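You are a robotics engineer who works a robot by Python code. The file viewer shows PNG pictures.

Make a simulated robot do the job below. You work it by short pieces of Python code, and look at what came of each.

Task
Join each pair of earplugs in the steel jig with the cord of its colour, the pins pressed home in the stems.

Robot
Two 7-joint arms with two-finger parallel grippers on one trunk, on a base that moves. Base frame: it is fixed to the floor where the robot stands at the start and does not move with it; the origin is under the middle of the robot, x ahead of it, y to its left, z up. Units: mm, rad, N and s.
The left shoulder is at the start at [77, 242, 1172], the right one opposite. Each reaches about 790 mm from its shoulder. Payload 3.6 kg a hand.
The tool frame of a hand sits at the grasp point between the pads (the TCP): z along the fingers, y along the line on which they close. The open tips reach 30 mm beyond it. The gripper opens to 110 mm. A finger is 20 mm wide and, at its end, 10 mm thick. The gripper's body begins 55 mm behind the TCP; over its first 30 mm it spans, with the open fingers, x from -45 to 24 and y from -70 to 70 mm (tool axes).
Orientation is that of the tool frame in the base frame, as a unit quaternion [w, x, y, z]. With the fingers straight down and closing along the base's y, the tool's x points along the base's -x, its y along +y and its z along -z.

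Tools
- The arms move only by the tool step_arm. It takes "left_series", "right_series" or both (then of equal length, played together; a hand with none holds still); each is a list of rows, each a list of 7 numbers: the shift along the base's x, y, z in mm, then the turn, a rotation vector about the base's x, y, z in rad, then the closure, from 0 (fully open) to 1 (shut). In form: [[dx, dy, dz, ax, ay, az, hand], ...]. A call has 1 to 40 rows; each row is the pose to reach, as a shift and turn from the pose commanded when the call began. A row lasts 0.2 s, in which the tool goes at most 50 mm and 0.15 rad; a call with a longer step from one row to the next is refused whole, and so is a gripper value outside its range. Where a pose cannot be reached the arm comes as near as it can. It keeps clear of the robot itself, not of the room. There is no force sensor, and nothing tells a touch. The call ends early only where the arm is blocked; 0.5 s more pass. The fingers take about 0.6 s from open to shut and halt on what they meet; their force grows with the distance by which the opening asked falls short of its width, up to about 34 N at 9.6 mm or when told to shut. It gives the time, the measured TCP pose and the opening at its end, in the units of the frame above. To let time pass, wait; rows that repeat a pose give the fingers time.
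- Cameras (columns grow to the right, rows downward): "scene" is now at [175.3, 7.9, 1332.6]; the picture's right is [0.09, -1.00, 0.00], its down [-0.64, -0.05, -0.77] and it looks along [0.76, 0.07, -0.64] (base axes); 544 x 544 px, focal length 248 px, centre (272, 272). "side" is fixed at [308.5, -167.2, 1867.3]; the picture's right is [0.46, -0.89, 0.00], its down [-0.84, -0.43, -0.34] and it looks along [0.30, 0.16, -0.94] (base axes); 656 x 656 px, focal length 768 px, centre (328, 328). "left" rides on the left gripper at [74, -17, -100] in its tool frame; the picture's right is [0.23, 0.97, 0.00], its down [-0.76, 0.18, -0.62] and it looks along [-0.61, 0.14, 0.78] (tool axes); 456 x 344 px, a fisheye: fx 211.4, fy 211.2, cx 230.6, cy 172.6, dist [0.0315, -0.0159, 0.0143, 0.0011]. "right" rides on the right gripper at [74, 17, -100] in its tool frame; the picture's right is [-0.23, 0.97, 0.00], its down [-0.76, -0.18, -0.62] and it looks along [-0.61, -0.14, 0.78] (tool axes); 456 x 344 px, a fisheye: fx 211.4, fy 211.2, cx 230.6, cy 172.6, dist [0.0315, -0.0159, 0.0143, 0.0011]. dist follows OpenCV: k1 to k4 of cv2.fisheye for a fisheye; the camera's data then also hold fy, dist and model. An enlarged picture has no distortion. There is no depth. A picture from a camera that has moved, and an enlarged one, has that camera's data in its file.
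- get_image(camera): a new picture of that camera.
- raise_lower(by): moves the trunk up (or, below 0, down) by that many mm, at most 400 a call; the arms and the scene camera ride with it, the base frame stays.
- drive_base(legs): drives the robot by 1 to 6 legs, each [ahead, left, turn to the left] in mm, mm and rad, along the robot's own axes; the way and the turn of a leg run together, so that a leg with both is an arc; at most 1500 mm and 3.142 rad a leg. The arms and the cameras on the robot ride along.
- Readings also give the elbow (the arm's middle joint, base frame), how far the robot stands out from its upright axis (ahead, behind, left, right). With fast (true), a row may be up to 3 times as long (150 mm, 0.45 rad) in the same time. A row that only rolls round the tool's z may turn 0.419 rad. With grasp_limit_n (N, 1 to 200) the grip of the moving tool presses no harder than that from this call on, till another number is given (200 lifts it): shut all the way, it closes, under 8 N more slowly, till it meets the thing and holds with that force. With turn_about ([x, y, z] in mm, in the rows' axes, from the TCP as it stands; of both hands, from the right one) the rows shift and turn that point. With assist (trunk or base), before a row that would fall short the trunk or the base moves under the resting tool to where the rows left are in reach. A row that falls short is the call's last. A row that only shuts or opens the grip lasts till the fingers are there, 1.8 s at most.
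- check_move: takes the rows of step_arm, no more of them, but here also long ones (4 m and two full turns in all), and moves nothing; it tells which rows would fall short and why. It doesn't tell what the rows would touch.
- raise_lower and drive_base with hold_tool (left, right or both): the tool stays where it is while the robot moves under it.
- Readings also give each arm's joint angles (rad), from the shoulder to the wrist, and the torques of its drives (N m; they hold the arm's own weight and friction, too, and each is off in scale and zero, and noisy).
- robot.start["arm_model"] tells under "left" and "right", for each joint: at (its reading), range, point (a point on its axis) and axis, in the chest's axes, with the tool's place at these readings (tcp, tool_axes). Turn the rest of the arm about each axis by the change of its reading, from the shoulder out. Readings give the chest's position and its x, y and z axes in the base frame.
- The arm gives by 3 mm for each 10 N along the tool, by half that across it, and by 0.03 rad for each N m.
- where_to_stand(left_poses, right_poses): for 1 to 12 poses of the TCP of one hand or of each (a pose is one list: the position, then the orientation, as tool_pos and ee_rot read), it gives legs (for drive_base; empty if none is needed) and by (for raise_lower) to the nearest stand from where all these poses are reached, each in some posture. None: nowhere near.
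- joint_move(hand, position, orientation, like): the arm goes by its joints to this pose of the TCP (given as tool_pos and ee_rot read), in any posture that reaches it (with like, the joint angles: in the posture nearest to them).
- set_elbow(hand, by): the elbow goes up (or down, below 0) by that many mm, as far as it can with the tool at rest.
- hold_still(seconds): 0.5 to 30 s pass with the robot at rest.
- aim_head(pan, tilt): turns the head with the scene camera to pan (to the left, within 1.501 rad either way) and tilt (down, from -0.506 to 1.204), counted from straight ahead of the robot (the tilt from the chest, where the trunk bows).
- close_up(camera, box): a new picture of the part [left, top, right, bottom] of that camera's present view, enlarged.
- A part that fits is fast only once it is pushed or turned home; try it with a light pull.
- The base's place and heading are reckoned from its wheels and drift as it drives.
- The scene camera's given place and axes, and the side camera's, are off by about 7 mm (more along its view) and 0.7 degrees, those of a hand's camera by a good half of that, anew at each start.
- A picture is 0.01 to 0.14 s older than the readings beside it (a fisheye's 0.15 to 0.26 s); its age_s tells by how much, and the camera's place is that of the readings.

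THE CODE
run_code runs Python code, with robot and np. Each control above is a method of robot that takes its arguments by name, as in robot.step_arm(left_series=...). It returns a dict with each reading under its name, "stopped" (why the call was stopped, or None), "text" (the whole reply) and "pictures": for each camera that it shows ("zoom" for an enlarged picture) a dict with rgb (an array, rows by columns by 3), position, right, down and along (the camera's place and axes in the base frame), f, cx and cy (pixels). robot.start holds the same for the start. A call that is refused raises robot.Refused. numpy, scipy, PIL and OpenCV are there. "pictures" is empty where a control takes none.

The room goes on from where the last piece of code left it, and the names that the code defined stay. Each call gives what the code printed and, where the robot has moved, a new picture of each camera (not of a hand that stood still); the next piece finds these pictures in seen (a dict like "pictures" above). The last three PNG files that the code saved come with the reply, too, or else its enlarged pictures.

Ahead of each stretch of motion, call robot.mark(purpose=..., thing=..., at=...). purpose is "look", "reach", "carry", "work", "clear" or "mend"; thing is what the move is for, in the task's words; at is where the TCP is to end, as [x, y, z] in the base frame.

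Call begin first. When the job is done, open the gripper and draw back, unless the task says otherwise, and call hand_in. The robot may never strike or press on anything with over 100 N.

Request:
begin()

```text
The code runs in /workdir/runs/start0.
time: 0.0
left_tool_pos: [418.2, 231.9, 1175.3]
left_ee_rot: [0.001, 0.0, 1.0, 0.0]
left_width: 110.0
left_joint angles: [2.32, 0.887, -1.658, 1.92, 2.848, -2.236, 1.869]
left_joint torques: [12.73, -2.61, 8.16, -2.03, 0.22, 0.11, -0.1]
left_elbow: [262.5, 463.8, 1292.4]
right_tool_pos: [389.4, -129.6, 1159.0]
right_ee_rot: [-0.001, 0.0, 1.0, 0.0]
right_width: 110.0
right_joint angles: [2.342, 0.635, -1.686, 1.986, -1.663, 1.963, -2.45]
right_joint torques: [13.03, -0.75, 5.05, -3.17, 0.04, -0.07, 0.03]
right_elbow: [298.4, -399.3, 1322.1]
trunk travel left (down, up): [-288.0, 475.0]
robot x, y, heading: [-4.0, -0.6, -0.004]
stands out: [473.0, 270.0, 531.0, 467.0]
chest position: [57.6, -0.4, 1175.2]
chest axes: [[0.9873, 0.0, -0.1592], [0.0, 1.0, 0.0], [0.1592, 0.0, 0.9873]]
head pan, tilt: [0.086, 0.698]
at 0 s; pictures: scene, right, left, side
```

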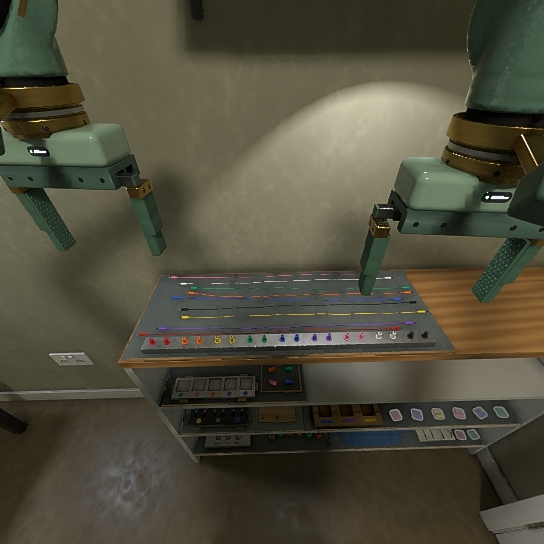

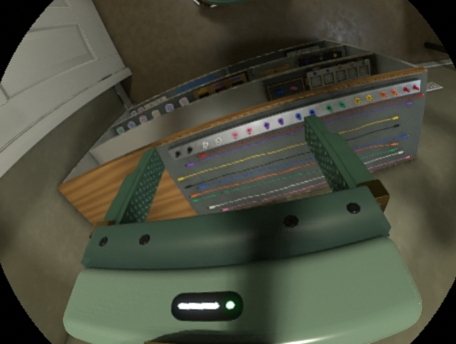

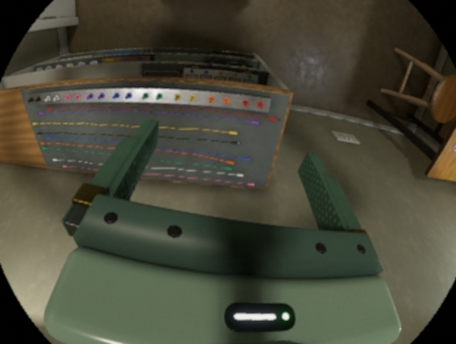

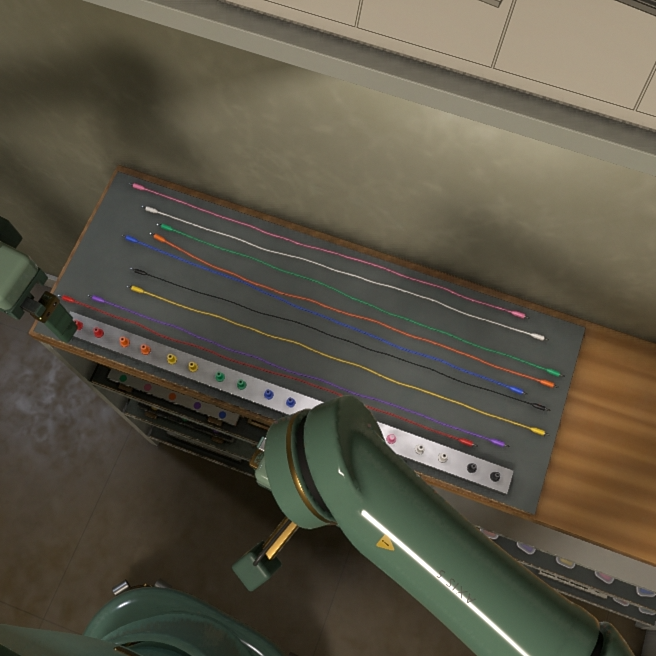

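```python
import json, pickle
from PIL import Image
print(robot.start.keys())
print(robot.start["arm_model"])
for k,v in robot.start["pictures"].items():
    print(k,{a:b for a,b in v.items() if a!='rgb'})
def save(p,name):
    Image.fromarray(p['rgb']).save(name)
r=robot.close_up(camera="side",box=[40,160,260,380]); save(r['pictures']['zoom'],'a.png'); print(r['text']); print({a:b for a,b in r['pictures']['zoom'].items() if a!='rgb'}, r['pictures']['zoom']['rgb'].shape)
r=robot.close_up(camera="side",box=[380,290,600,510]); save(r['pictures']['zoom'],'b.png')
r=robot.close_up(camera="scene",box=[130,260,250,380]); save(r['pictures']['zoom'],'c.png')
```

```text
dict_keys(['stopped', 'text', 'time', 'left_tool_pos', 'left_ee_rot', 'left_width', 'left_joint angles', 'left_joint torques', 'left_elbow', 'right_tool_pos', 'right_ee_rot', 'right_width', 'right_joint angles', 'right_joint torques', 'right_elbow', 'trunk travel left (down, up)', 'robot x, y, heading', 'stands out', 'chest position', 'chest axes', 'head pan, tilt', 'pictures', 'arm_model'])
{'left': {'at': [2.31884, 0.8861, -1.65806, 1.91969, 2.84873, -2.23577, 1.86855], 'range': [[-1.15192, 2.96706], [-0.40143, 2.56563], [-2.56563, 2.56563], [0.03491, 2.51327], [-2.86234, 2.86234], [-2.86234, 2.86234], [-3.00197, 3.00197]], 'point': [[19.4, 173.6, 0.2], [19.4, 241.7, 0.2], [62.7, 314.2, 40.5], [182.1, 465.0, 148.0], [240.6, 400.9, 190.8], [324.5, 233.1, 246.8], [333.4, 233.1, 192.6]], 'axis': [[0.0, -1.0, 0.0], [-0.6806, 0.0, 0.7326], [-0.4633, -0.7746, -0.4305], [0.6286, 0.0552, -0.7758], [-0.4287, 0.8569, -0.2864], [-0.8978, 0.2547, 0.3594], [-0.1619, 0.0007, 0.9868]], 'slides': [False, False, False, False, False, False, False], 'tcp': [355.3, 233.0, 59.3], 'tool_axes': [[-0.9868, 0.0003, -0.1619], [0.0004,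 1.0, -0.0007], [0.1619, -0.0007, -0.9868]]}, 'right': {'at': [2.34241, 0.63513, -1.68581, 1.98706, -1.6633, 1.96367, -2.45097], 'range': [[-1.15192, 2.96706], [-0.40143, 2.56563], [-2.56563, 2.56563], [0.03491, 2.51327], [-2.86234, 2.86234], [-2.86234, 2.86234], [-3.00197, 3.00197]], 'point': [[19.4, -173.7, 0.2], [19.4, -241.8, 0.2], [73.3, -297.3, 52.7], [213.9, -403.5, 185.0], [256.1, -320.4, 210.7], [300.4, -130.2, 225.1], [309.1, -130.2, 170.8]], 'axis': [[0.0, -1.0, 0.0], [0.6977, 0.0, -0.7164], [0.5768, -0.5932, 0.5616], [-0.6443, 0.0924, 0.7592], [0.2262, 0.9713, 0.0738], [-0.4653, 0.6675, -0.5814], [0.1588, 0.0001, -0.9873]], 'slides': [False, False, False, False, False, False, False], 'tcp': [330.6, -130.2, 37.5], 'tool_axes': [[-0.9873, -0.0001, -0.1588], [-0.0001, 1.0, 0.0], [0.1588, 0.0001, -0.9873]]}}
scene {'position': array([ 175.3,    7.9, 1332.6]), 'right': array([ 0.0852, -0.9964,  0.    ]), 'down': array([-0.6405, -0.0547, -0.766 ]), 'along': array([ 0.7632,  0.0652, -0.6428]), 'f': 248.0, 'cx': 272.0, 'cy': 272.0, 'age_s': 0.036}
right {'position': array([ 315.8, -112.6, 1259.3]), 'right': array([0.2273, 0.9739, 0.    ]), 'down': array([ 0.7617, -0.1778,  0.623 ]), 'along': array([ 0.6067, -0.1417, -0.7822]), 'f': 211.4, 'cx': 230.6, 'cy': 172.6, 'fy': 211.2, 'dist': array([ 0.0315, -0.0159,  0.0143,  0.0011]), 'model': 'fisheye', 'age_s': 0.199}
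left {'position': array([ 345. ,  216.6, 1276.1]), 'right': array([-2.266e-01,  9.740e-01, -3.000e-04]), 'down': array([0.7601, 0.1771, 0.6252]), 'along': array([ 0.609 ,  0.1414, -0.7805]), 'f': 211.4, 'cx': 230.6, 'cy': 172.6, 'fy': 211.2, 'dist': array([ 0.0315, -0.0159,  0.0143,  0.0011]), 'model': 'fisheye', 'age_s': 0.183}
side {'position': array([ 308.5, -167.2, 1867.3]), 'right': array([ 0.4594, -0.8883,  0.    ]), 'down': array([-0.8358, -0.4322, -0.3385]), 'along': array([ 0.3007,  0.1555, -0.941 ]), 'f': 768.3, 'cx': 328.0, 'cy': 328.0, 'age_s': 0.058}
2.98 times; it has an f, cx and cy of its own
{'position': array([ 308.5, -167.2, 1867.3]), 'right': array([ 0.4594, -0.8883,  0.    ]), 'down': array([-0.8358, -0.4322, -0.3385]), 'along': array([ 0.3007,  0.1555, -0.941 ]), 'f': 2291.0, 'cx': 858.8, 'cy': 500.9, 'age_s': 0.058} (656, 656, 3)
at 0 s; pictures: a.png, b.png, c.png
```

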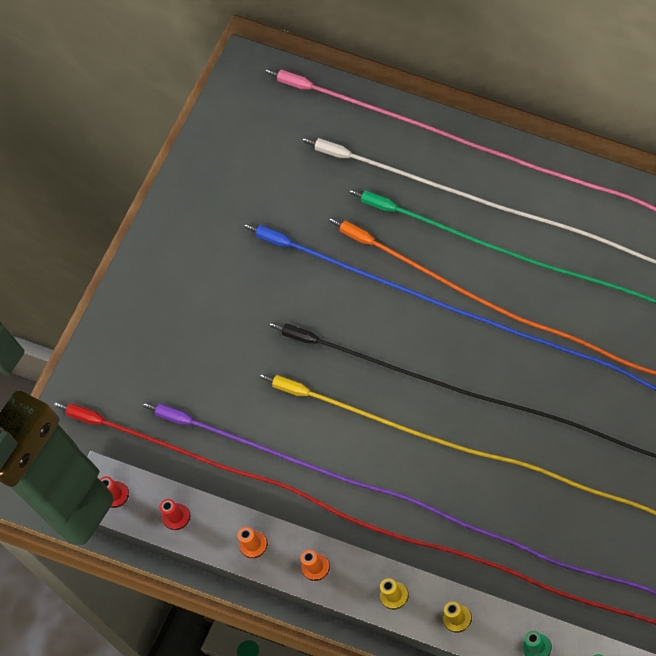

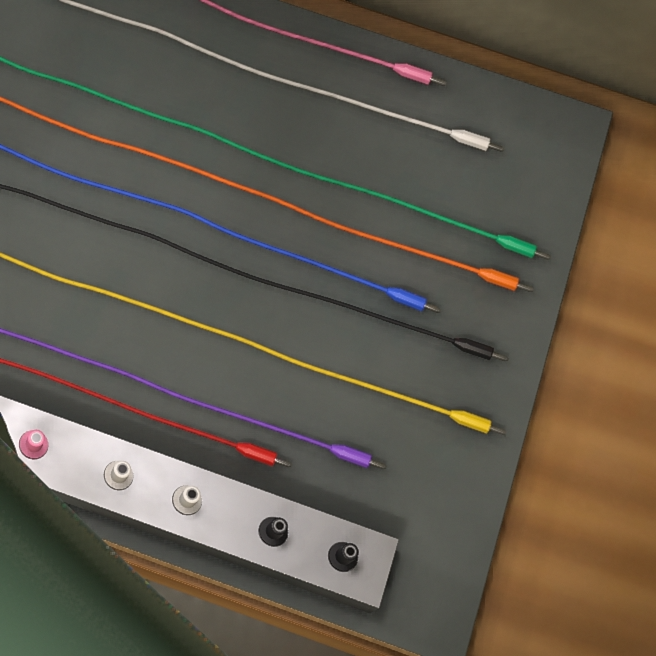

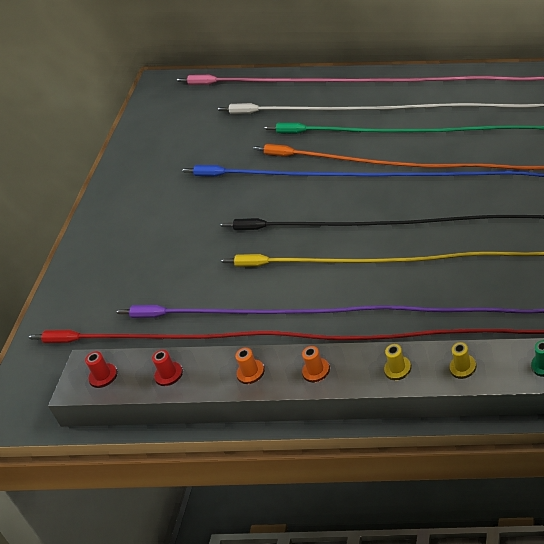

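```python
r=robot.close_up(camera="side",box=[50,270,160,380]); save(r['pictures']['zoom'],'a.png'); print(r['text'])
r=robot.close_up(camera="scene",box=[132,310,192,370]); save(r['pictures']['zoom'],'b.png'); print(r['text'])
r=robot.close_up(camera="scene",box=[355,260,455,360]); save(r['pictures']['zoom'],'c.png'); print(r['text'])
```

```text
5.96 times; it has an f, cx and cy of its own
9.07 times; it has an f, cx and cy of its own
5.44 times; it has an f, cx and cy of its own
at 0 s; pictures: a.png, b.png, c.png
```

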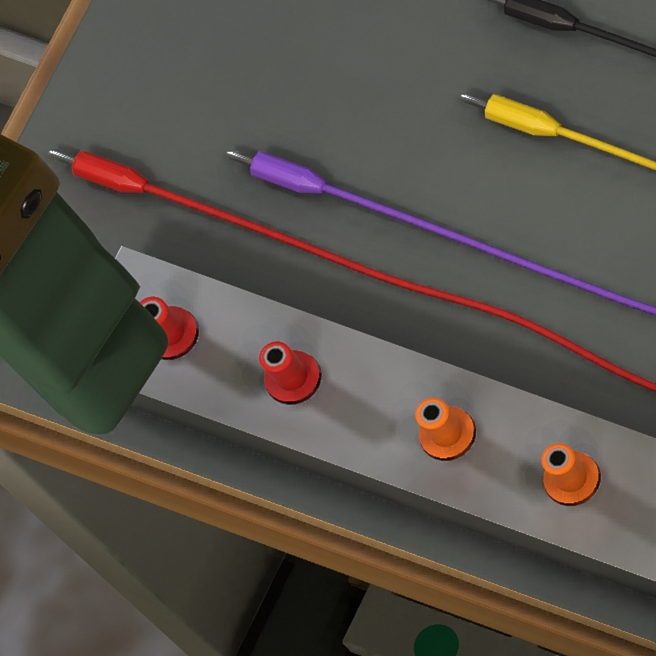

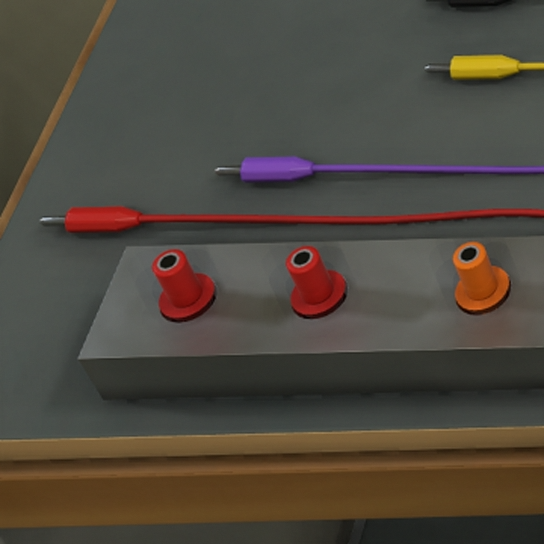

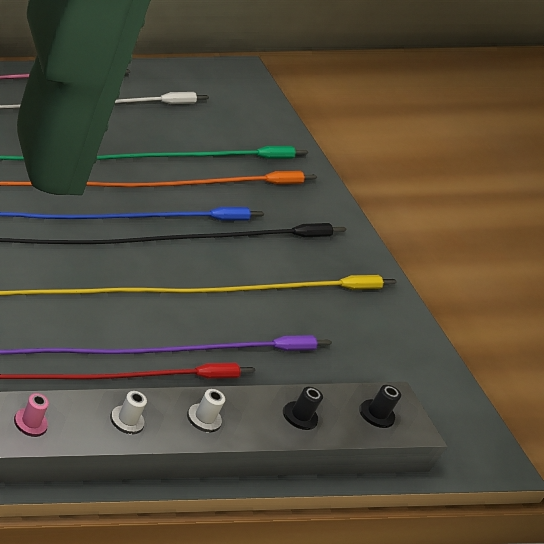

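```python
import time, cv2
from scipy.spatial.transform import Rotation as Rot
from scipy.optimize import least_squares
np.set_printoptions(precision=2,suppress=True,linewidth=160)
def zoom(cam,box):
    r=robot.close_up(camera=cam,box=[float(b) for b in box]); p=r['pictures']['zoom']; p['cam']=cam; return p
def ray(p,u,v):
    d=np.array(p['right'])*(u-p['cx'])/p['f']+np.array(p['down'])*(v-p['cy'])/p['f']+np.array(p['along'])
    return np.array(p['position'],float), d/np.linalg.norm(d)
def tri(rays):
    A=np.zeros((3,3));b=np.zeros(3)
    for o,d in rays:
        M=np.eye(3)-np.outer(d,d);A+=M;b+=M@o
    x=np.linalg.solve(A,b)
    return x,[np.linalg.norm(np.cross(x-o,d)) for o,d in rays]
S=robot.start['pictures']
for a,b in [((99,331),(166,340)),((495,476),(426,333)),((136,186),(174,277)),((539,431),(421,312)),((67,299),(143,334))]:
    print(tri([ray(S['side'],*a),ray(S['scene'],*b)]))
p=zoom('scene',[340,200,440,300]); save(p,'a.png')
p=zoom('scene',[10,160,180,270]); save(p,'b.png')
p=zoom('left',[100,80,360,260]); save(p,'c.png'); print({a:b for a,b in p.items() if a!='rgb'},p['rgb'].shape)
```

```text
(array([480.64, 275.94, 860.25]), [np.float64(3.927668479698969), np.float64(3.927668479698899)])
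(array([ 535.73, -291.02,  886.2 ]), [np.float64(8.694474693211765), np.float64(8.694474693211923)])
(array([703.88, 354.19, 848.52]), [np.float64(8.258822903089998), np.float64(8.258822903089866)])
(array([ 625.1 , -323.86,  855.35]), [np.float64(9.0318525180467), np.float64(9.031852518046778)])
(array([504.86, 350.79, 840.05]), [np.float64(5.737973876923552), np.float64(5.737973876923699)])
{'position': array([ 345. ,  216.6, 1276.1]), 'right': array([-0.23,  0.97, -0.  ]), 'down': array([0.76, 0.18, 0.63]), 'along': array([ 0.61,  0.14, -0.78]), 'f': 304.1, 'cx': 229.1, 'cy': 233.0, 'age_s': 0.183, 'cam': 'left'} (456, 456, 3)
at 0 s; pictures: a.png, b.png, c.png
```

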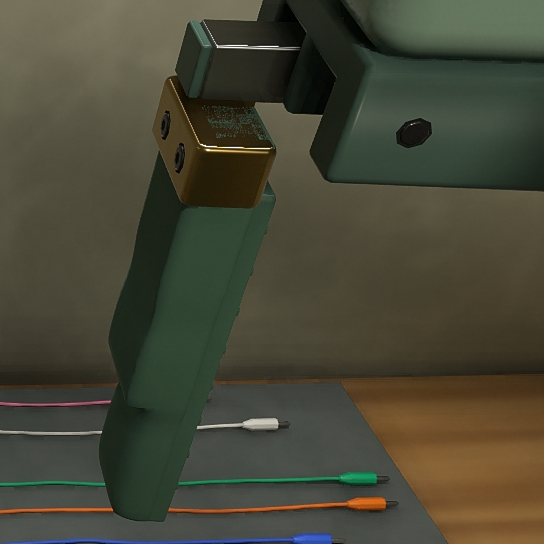

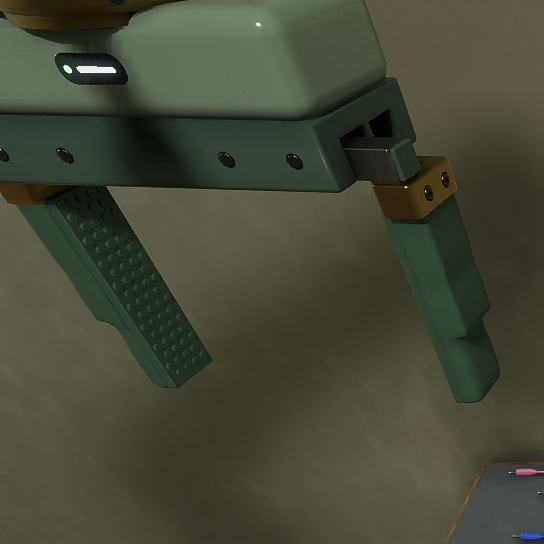

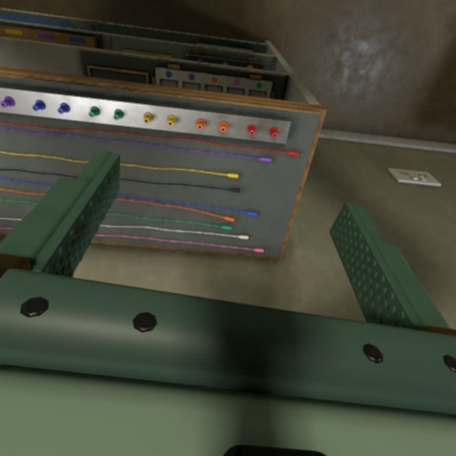

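```python
T0={}
def grid(ims,name,cols=2):
    h=max(i.shape[0] for i in ims); w=max(i.shape[1] for i in ims)
    rows=(len(ims)+cols-1)//cols
    G=np.zeros((rows*h,cols*w,3),np.uint8)
    for k,i in enumerate(ims): G[(k//cols)*h:(k//cols)*h+i.shape[0],(k%cols)*w:(k%cols)*w+i.shape[1]]=i
    Image.fromarray(G).save(name)
T0['scene']=[zoom('scene',[x,280,x+90,370]) for x in (135,210,285,360)]
grid([p['rgb'] for p in T0['scene']],'a.png')
T0['left']=[zoom('left',[x,70,x+76,70+57]) for x in (20,80,140,205)]
grid([p['rgb'] for p in T0['left']],'b.png')
T0['right']=[zoom('right',[x,y,x+76,y+57]) for x,y in ((168,115),(230,95),(292,80),(352,68))]
grid([p['rgb'] for p in T0['right']],'c.png')
for c in T0:
    for p in T0[c]: print(c,p['rgb'].shape,p['f'],p['cx'],p['cy'],p['along'])
```

```text
scene (544, 544, 3) 1498.9 828.1 -48.4 [ 0.76  0.07 -0.64]
scene (544, 544, 3) 1498.9 374.8 -48.4 [ 0.76  0.07 -0.64]
scene (544, 544, 3) 1498.9 -78.6 -48.4 [ 0.76  0.07 -0.64]
scene (544, 544, 3) 1498.9 -531.9 -48.4 [ 0.76  0.07 -0.64]
left (456, 456, 3) 511.7 835.3 495.9 [ 0.61  0.14 -0.78]
left (456, 456, 3) 814.3 759.0 579.5 [ 0.61  0.14 -0.78]
left (456, 456, 3) 1078.2 531.6 647.5 [ 0.61  0.14 -0.78]
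left (456, 456, 3) 1159.8 151.8 664.8 [ 0.61  0.14 -0.78]
right (456, 456, 3) 1211.2 377.2 403.5 [ 0.61 -0.14 -0.78]
right (456, 456, 3) 1165.1 3.3 517.6 [ 0.61 -0.14 -0.78]
right (456, 456, 3) 901.6 -271.4 551.7 [ 0.61 -0.14 -0.78]
right (456, 456, 3) 572.5 -373.3 520.8 [ 0.61 -0.14 -0.78]
at 0 s; pictures: a.png, b.png, c.png
```

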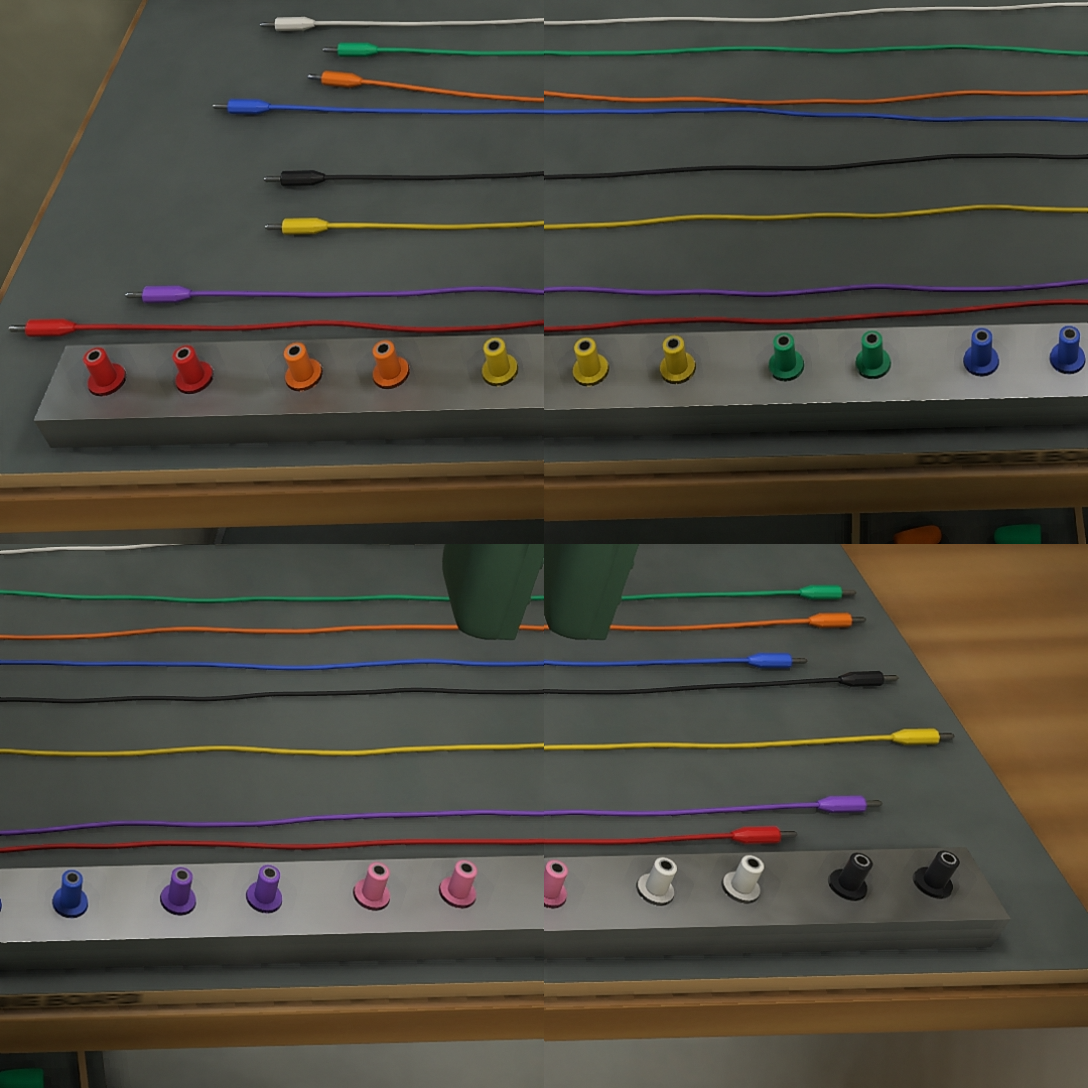

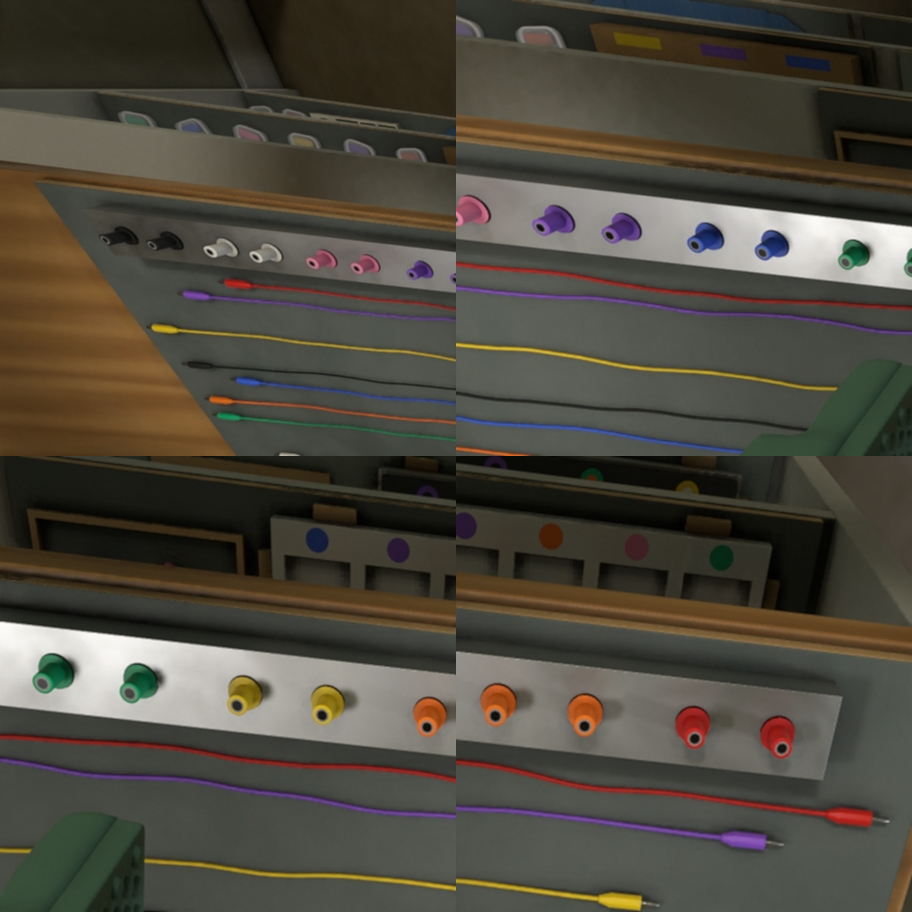

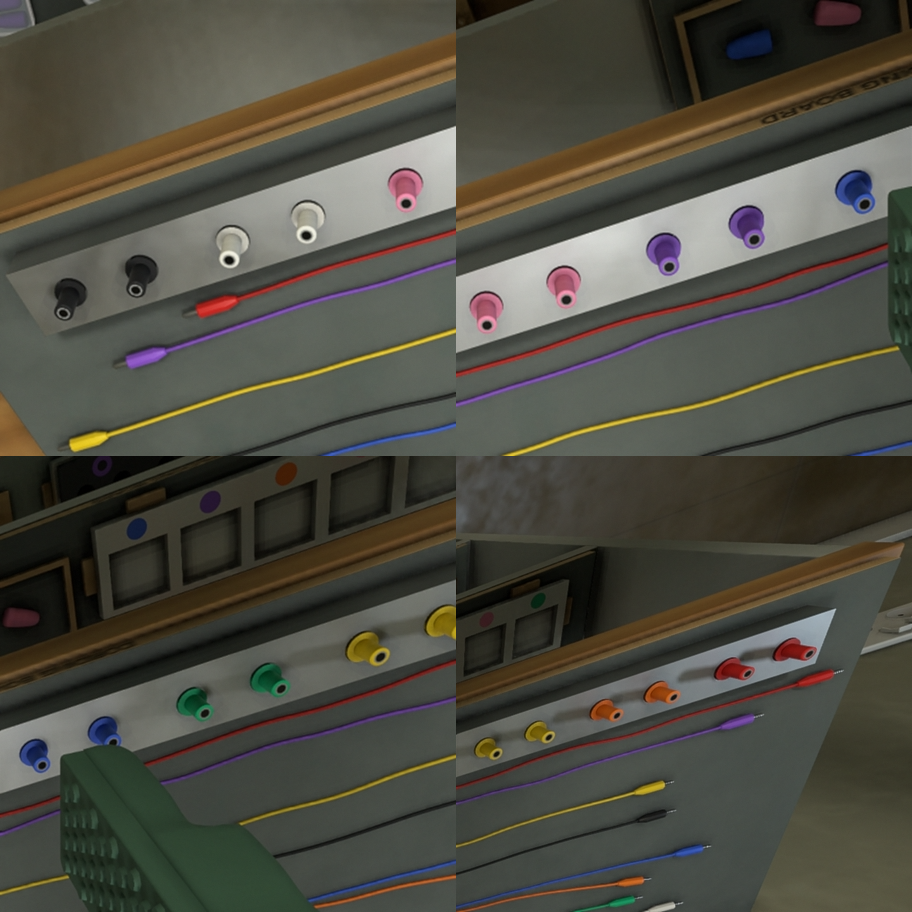

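```python
T0['side']=[zoom('side',[x,y,x+110,y+110]) for x,y in ((55,280),(150,320),(230,340),(400,400))]
grid([p['rgb'] for p in T0['side']],'a.png')
F0={}
F0['scene']=[zoom('scene',[x,y,x+40,y+40]) for x,y in ((45,220),(138,225),(350,265),(465,272))]
grid([p['rgb'] for p in F0['scene']],'b.png')
F0['left']=[zoom('left',[x,y,x+60,y+45]) for x,y in ((120,110),(285,145))]
F0['right']=[zoom('right',[x,y,x+60,y+45]) for x,y in ((122,138),(288,105))]
grid([p['rgb'] for p in F0['left']+F0['right']],'c.png')
```

```text
at 0 s; pictures: a.png, b.png, c.png
```

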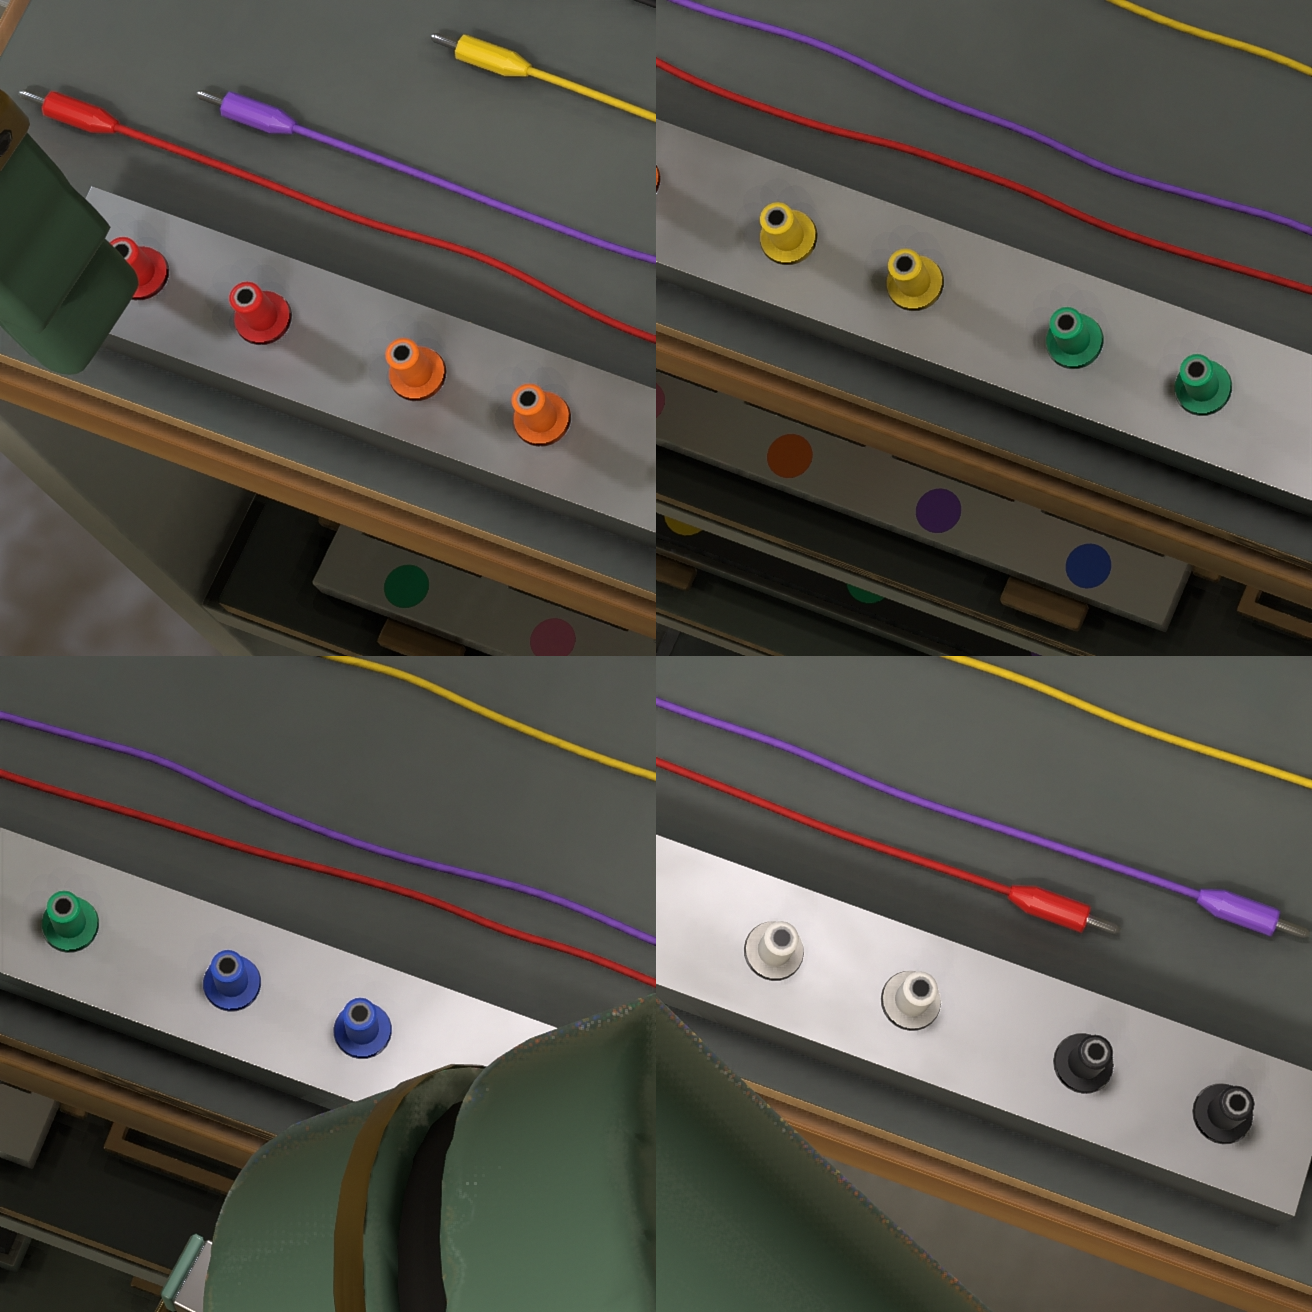

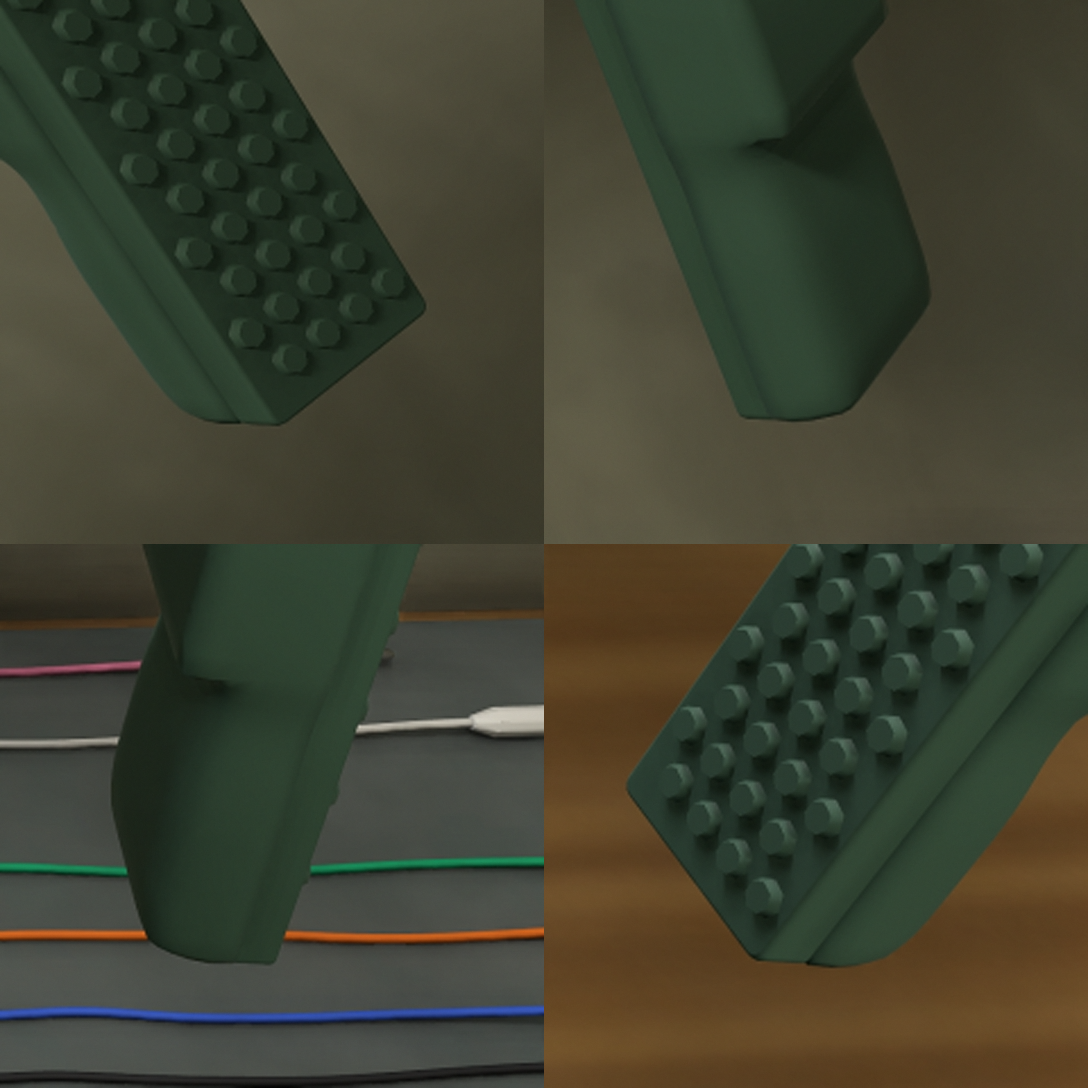

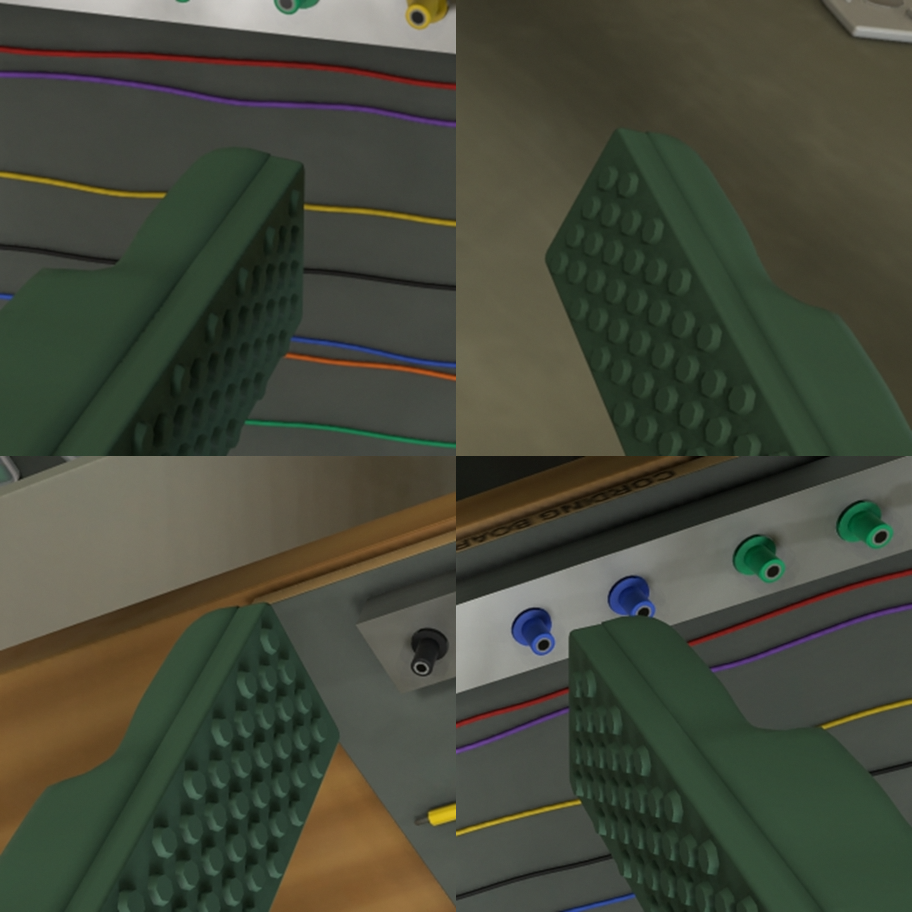

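```python
from scipy.ndimage import map_coordinates, gaussian_filter
from scipy.optimize import minimize
def q2R(q): return Rot.from_quat([q[1],q[2],q[3],q[0]]).as_matrix()
def R2q(R):
    q=Rot.from_matrix(R).as_quat(); return [float(q[3]),float(q[0]),float(q[1]),float(q[2])]
def camR(p):
    R=np.array([p['right'],p['down'],p['along']],float).T
    u,s,vt=np.linalg.svd(R); return u@vt
CAL={c:np.zeros(6) for c in ('scene','side','left','right')}
def campose(p,cal=None):
    c=(cal or CAL)[p['cam']]
    if '_R' not in p: p['_R']=camR(p)
    R=p['_R']
    return R@Rot.from_rotvec(c[3:]).as_matrix(), np.array(p['position'],float)+R@c[:3]
def proj(p,X,cal=None):
    R,o=campose(p,cal); Y=(np.asarray(X,float)-o)@R
    if p.get('model')=='fisheye':
        r=np.hypot(Y[...,0],Y[...,1]); th=np.arctan2(r,Y[...,2]); k=p['dist']
        td=th*(1+k[0]*th**2+k[1]*th**4+k[2]*th**6+k[3]*th**8)
        return np.stack([p['f']*td*Y[...,0]/r+p['cx'],p['fy']*td*Y[...,1]/r+p['cy']],-1)
    return np.stack([p['f']*Y[...,0]/Y[...,2]+p['cx'],p['f']*Y[...,1]/Y[...,2]+p['cy']],-1)
def ray(p,u,v):
    R,o=campose(p); d=R@np.array([(u-p['cx'])/p['f'],(v-p['cy'])/p['f'],1.]); return o,d/np.linalg.norm(d)
def onz(p,u,v,z):
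    o,d=ray(p,u,v); return o+d*(z-o[2])/d[2]
def samp(g,uv): return map_coordinates(g,[uv[...,1]-.5,uv[...,0]-.5],order=1,mode='nearest')
def holefit(p,uv,z=868,r0=1.7):
    g=gaussian_filter(p['rgb'].astype(float).mean(2),0.6)
    X=onz(p,uv[0],uv[1],z); a=np.linspace(0,2*np.pi,48,endpoint=False)
    E=proj(p,X+np.stack([np.cos(a),np.sin(a),0*a],1))-proj(p,X); E-=E.mean(0)
    def f(x): return -(samp(g,x[:2]+E*(x[2]+.3))-samp(g,x[:2]+E*(x[2]-.3))).mean()
    x0=np.array([uv[0],uv[1],r0],float)
    s=minimize(f,x0,method='Nelder-Mead',options=dict(initial_simplex=[x0,x0+[1,0,0],x0+[0,1,0],x0+[0,0,.15]],xatol=.01,fatol=.01))
    return s.x,-s.fun
H0={'scene':[{0:(95,354),1:(184,352),2:(294,349),3:(384,347),4:(494,345)},{5:(129,343),6:(239,340),7:(328,338),8:(438,335)},{9:(72,333),10:(181,331),11:(270,329),12:(378,326),13:(466,324)},{14:(121,321),15:(209,319),16:(317,316),17:(405,314)}],
'left':[{17:(105,238),16:(150,244),15:(209,251),14:(254,255),13:(313,262),12:(358,267)},{11:(85,225),10:(155,232),9:(241,242),8:(309,251)},{7:(43,227),6:(132,236),5:(237,249),4:(322,258)},{3:(39,259),2:(128,269),1:(238,282),0:(325,292)}],
'right':[{17:(63,312),16:(135,289),15:(229,259),14:(306,235),13:(406,203)},{12:(110,299),11:(213,266),10:(298,239),9:(408,204)},{7:(205,256),6:(281,232),5:(380,200)},{4:(90,279),3:(160,258),2:(218,240),1:(291,217),0:(353,198)}],
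'side':[{1:(245,297),2:(401,353),3:(528,399)},{4:(120,217),5:(248,263),6:(409,323)},{7:(63,250),8:(227,310),9:(359,357)},{14:(126,281),15:(264,332),16:(440,396),17:(581,446)}]}
def light(p): return {k:v for k,v in p.items() if k!='rgb'}
OBS=[]  # (pic, key, uv, sigma_px)
for c in H0:
    for p,h in zip(T0[c],H0[c]):
        for i,uv in h.items():
            x,s=holefit(p,np.array(uv)+.5)
            print(c,i,x[:2]-uv,round(x[2],2),round(s))
            OBS.append((light(p),('h',i),x[:2],0.35))
print(robot.start['left_tool_pos'],robot.start['left_ee_rot'],robot.start['pictures']['left']['right'].tolist())
```

```text
scene 0 [-1.    1.74] 1.78 66
scene 1 [-0.76  1.54] 1.77 66
scene 2 [0.4  1.76] 1.82 71
scene 3 [-0.89  1.52] 1.84 68
scene 4 [-0.1   0.78] 1.9 63
scene 5 [0.15 0.56] 1.89 61
scene 6 [0.55 0.86] 1.81 53
scene 7 [-0.13  0.69] 1.81 51
scene 8 [-0.08  0.96] 1.81 56
scene 9 [0.51 0.76] 1.82 51
scene 10 [1.31 0.06] 1.84 55
scene 11 [-0.12 -0.12] 1.85 63
scene 12 [1.24 0.11] 1.9 73
scene 13 [ 0.59 -0.01] 1.89 74
scene 14 [1.25 0.3 ] 2.0 86
scene 15 [0.33 0.12] 2.01 85
scene 16 [1.   0.37] 1.75 62
scene 17 [-0.31  0.15] 1.79 66
left 17 [0.  2.2] 1.25 19
left 16 [1.96 1.58] 1.2 20
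left 15 [0.88 0.92] 1.71 41
left 14 [1.61 2.19] 1.63 42
left 13 [-0.86  1.8 ] 1.51 34
left 12 [-1.46  1.71] 1.63 35
left 11 [-0.54  2.76] 1.62 52
left 10 [-1.37  3.67] 1.62 49
left 9 [-2.05  3.35] 1.65 40
left 8 [-2.58  2.03] 1.66 34
left 7 [-0.51  0.82] 1.75 31
left 6 [-2.46  1.61] 1.77 33
left 5 [0.18 0.82] 1.83 51
left 4 [0.07 1.49] 1.8 58
left 3 [0.35 1.13] 1.7 64
left 2 [0.59 1.28] 1.71 65
left 1 [0.85 0.82] 1.65 61
left 0 [0.96 0.77] 1.65 59
right 17 [0.42 1.48] 1.59 59
right 16 [0.75 1.31] 1.6 62
right 15 [0.26 1.43] 1.92 90
right 14 [0.47 0.62] 1.92 90
right 13 [0.24 0.78] 1.8 80
right 12 [0.49 1.  ] 1.82 76
right 11 [0.27 1.11] 1.75 68
right 10 [0.43 0.81] 1.75 67
right 9 [0.68 0.53] 1.73 63
right 7 [0.02 1.49] 1.68 44
right 6 [0.37 1.03] 1.68 45
right 5 [0.57 1.34] 1.82 54
right 4 [2.98 2.42] 1.77 43
right 3 [1.01 1.67] 1.65 40
right 2 [-0.1   1.45] 1.61 41
right 1 [0.84 0.77] 1.56 37
right 0 [0.48 0.05] 1.61 37
side 1 [ 0.11 -0.6 ] 1.81 110
side 2 [ 0.58 -0.  ] 1.81 110
side 3 [-0.2  -0.37] 1.81 109
side 4 [0.2  0.64] 1.82 98
side 5 [0.35 0.99] 1.83 92
side 6 [ 0.92 -0.59] 1.81 89
side 7 [0.14 0.31] 1.81 88
side 8 [ 0.24 -0.35] 1.83 89
side 9 [0.67 0.53] 1.85 83
side 14 [-0.01  0.93] 1.95 82
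side 15 [0.95 0.25] 1.9 99
side 16 [ 0.22 -0.33] 1.82 107
side 17 [0.54 0.75] 1.82 110
[418.2, 231.9, 1175.3] [0.001, 0.0, 1.0, 0.0] [-0.2266, 0.974, -0.0003]
at 0 s; pictures: none, as the robot has not moved
```

```python
def toolpose(r,h): return q2R(r[h+'_ee_rot']), np.array(r[h+'_tool_pos'],float)
st=robot.start
for h in ('left','right'):
    R,t=toolpose(st,h); p=st['pictures'][h]
    print(h,np.round(R.T@(p['position']-t),2).tolist(),np.round(R.T@camR(p),4).T.tolist())
FOBS=[] # (pic, R,t, sx, sy, halfwidth, uv, sigma)
def addF(p,r,h,sx,sy,uv,s=2.0):
    R,t=toolpose(r,h); FOBS.append((light(p),R,t,sx,sy,r[h+'_width']/2,np.array(uv,float)+.5,s))
a=F0['scene']
addF(a[0],st,'left',1,1,(279,426),3);addF(a[0],st,'left',-1,1,(428,307),3);addF(a[1],st,'left',1,-1,(198,418),3)
addF(a[2],st,'right',1,1,(275,422),3);addF(a[3],st,'right',1,-1,(213,418),3);addF(a[3],st,'right',-1,-1,(81,244),3)
a=F0['left']
addF(a[0],st,'left',1,-1,(305,163));addF(a[0],st,'left',-1,-1,(303,320));addF(a[1],st,'left',1,1,(163,127));addF(a[1],st,'left',-1,1,(89,259))
a=F0['right']
addF(a[0],st,'right',1,-1,(269,146));addF(a[0],st,'right',-1,-1,(340,281));addF(a[1],st,'right',1,1,(113,175));addF(a[1],st,'right',-1,1,(114,328))
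PTS={}
FING=np.array([10.,0.5,30.])
def BA(verbose=True):
    global FING
    keys=sorted({o[1] for o in OBS},key=str)
    for k in keys:
        if k not in PTS: PTS[k]=tri([ray(o[0],*o[2]) for o in OBS if o[1]==k])[0]
    cams=['scene','side','left','right']
    x0=np.concatenate([CAL[c]*[1,1,1,100,100,100] for c in cams]+[FING]+[PTS[k] for k in keys])
    ki={k:i for i,k in enumerate(keys)}
    def un(x): return {c:x[6*i:6*i+6]/[1,1,1,100,100,100] for i,c in enumerate(cams)},x[24:27],x[27:].reshape(-1,3)
    def res(x,split=False):
        cal,fg,P=un(x); r1=[(proj(p,P[ki[k]],cal)-uv)/s for p,k,uv,s in OBS]
        r2=[(proj(p,t+R@[sx*fg[0],sy*(w+fg[1]),fg[2]],cal)-uv)/s for p,R,t,sx,sy,w,uv,s in FOBS]
        r3=[cal[c]/(np.array([5,5,8,.009,.009,.009])*(1 if c in('scene','side') else .6)) for c in cams]+[(fg-[10,.5,30])/[.5,.7,.5]]
        hz=np.array([P[ki[k]][2] for k in keys if k[0]=='h']); r3.append((hz-hz.mean())/.15)
        sz=np.array([P[ki[k]][2] for k in keys if k[0]=='s'])
        if len(sz): r3.append((sz-sz.mean())/.2)
        if split: return r1,r2,r3
        return np.concatenate(r1+r2+r3)
    s=least_squares(res,x0,loss='soft_l1',f_scale=2.0)
    cal,FING,P=un(s.x); CAL.update(cal)
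    for k in keys: PTS[k]=P[ki[k]]
    r1,r2,r3=res(s.x,True)
    C=np.linalg.inv(s.jac.T@s.jac); sd=np.sqrt(np.diag(C))
    if verbose:
        for i,c in enumerate(cams): print(c,CAL[c][:3],np.degrees(CAL[c][3:]),'sd',sd[6*i:6*i+3],'rms',np.sqrt(np.mean([r**2 for r,o in zip(r1,OBS) if o[0]['cam']==c])))
        print('fing',FING,sd[24:27]); print('finger res',np.array(r2).T)
        print('pt sd',sd[27:30],sd[-3:])
    return r1,r2
r1,r2=BA()
H=np.array([PTS[('h',i)] for i in range(18)]); print(H); print(np.linalg.norm(np.diff(H,axis=0),axis=1))
```

```text
left [73.0, -15.3, -100.95] [[0.2266, 0.974, -0.0001], [-0.7614, 0.1771, -0.6237], [-0.6074, 0.1414, 0.7817]]
right [73.8, 17.0, -100.15] [[-0.2273, 0.9738, -0.0004], [-0.7605, -0.1778, -0.6245], [-0.6083, -0.1417, 0.781]]
scene [-2.87  3.42 16.07] [-0.09 -0.62 -0.02] sd [0.41 0.96 0.37] rms 0.15005015957139026
side [-2.05 -0.06  5.51] [-0.19  0.39  0.23] sd [2.27 4.22 1.06] rms 0.0844130454225155
left [-3.95 -4.1  -2.54] [ 0.4  -0.05 -0.21] sd [0.18 0.57 0.49] rms 0.15191378459057955
right [ 1.3  -0.56 -3.38] [ 0.05 -0.13  0.02] sd [0.21 0.58 0.49] rms 0.17404985351541455
fing [ 9.67  0.52 29.91] [0.08 0.1  0.49]
finger res [[ 0.12  0.1   0.23  0.42  0.22  0.17  0.19  0.05 -0.22  0.24 -0.29  0.6   0.34  0.26]
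 [-0.03  0.    0.63  0.09  0.18 -0.85  0.03  0.07  0.12 -0.24  0.05 -0.42  0.2  -0.12]]
pt sd [0.9  0.34 0.78] [0.95 0.16 0.77]
[[ 476.88  306.69  864.16]
 [ 480.62  275.13  864.17]
 [ 485.31  235.68  864.19]
 [ 489.07  204.12  864.18]
 [ 493.76  164.64  864.19]
 [ 497.53  133.07  864.2 ]
 [ 502.23   93.56  864.2 ]
 [ 506.     61.94  864.19]
 [ 510.69   22.43  864.18]
 [ 514.45   -9.21  864.18]
 [ 519.14  -48.76  864.19]
 [ 522.9   -80.4   864.2 ]
 [ 527.64 -119.97  864.18]
 [ 531.44 -151.61  864.16]
 [ 536.12 -191.21  864.17]
 [ 539.88 -222.89  864.19]
 [ 544.6  -262.52  864.2 ]
 [ 548.38 -294.2   864.22]]
[31.78 39.73 31.79 39.75 31.8  39.78 31.84 39.79 31.86 39.83 31.87 39.85 31.86 39.88 31.9  39.91 31.91]
at 0 s; pictures: none, as the robot has not moved
```

```python
for c in S: S[c]['cam']=c
def zoomat(cam,X,half=None,pic=None):
    p=pic or CUR[cam]; p['cam']=cam
    u,v=proj(p,X); hh,ww=p['rgb'].shape[:2]
    half=half or ww/12
    hy=half*(hh/ww if cam in('left','right') else 1)
    u=min(max(u,half),ww-half); v=min(max(v,hy),hh-hy)
    return zoom(cam,[u-half,v-hy,u+half,v+hy])
CUR=dict(S)
A=[zoom('scene',[40,330,130,420]),zoom('left',[310,100,400,168]),zoom('scene',[140,250,230,340]),zoom('left',[215,140,305,208])]
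grid([p['rgb'] for p in A],'a.png')
B=[zoom('side',[100,160,210,270]),zoom('side',[485,290,595,400]),zoom('side',[100,220,210,330]),zoom('side',[455,365,565,475])]
grid([p['rgb'] for p in B],'b.png')
```

```text
at 0 s; pictures: a.png, b.png
```

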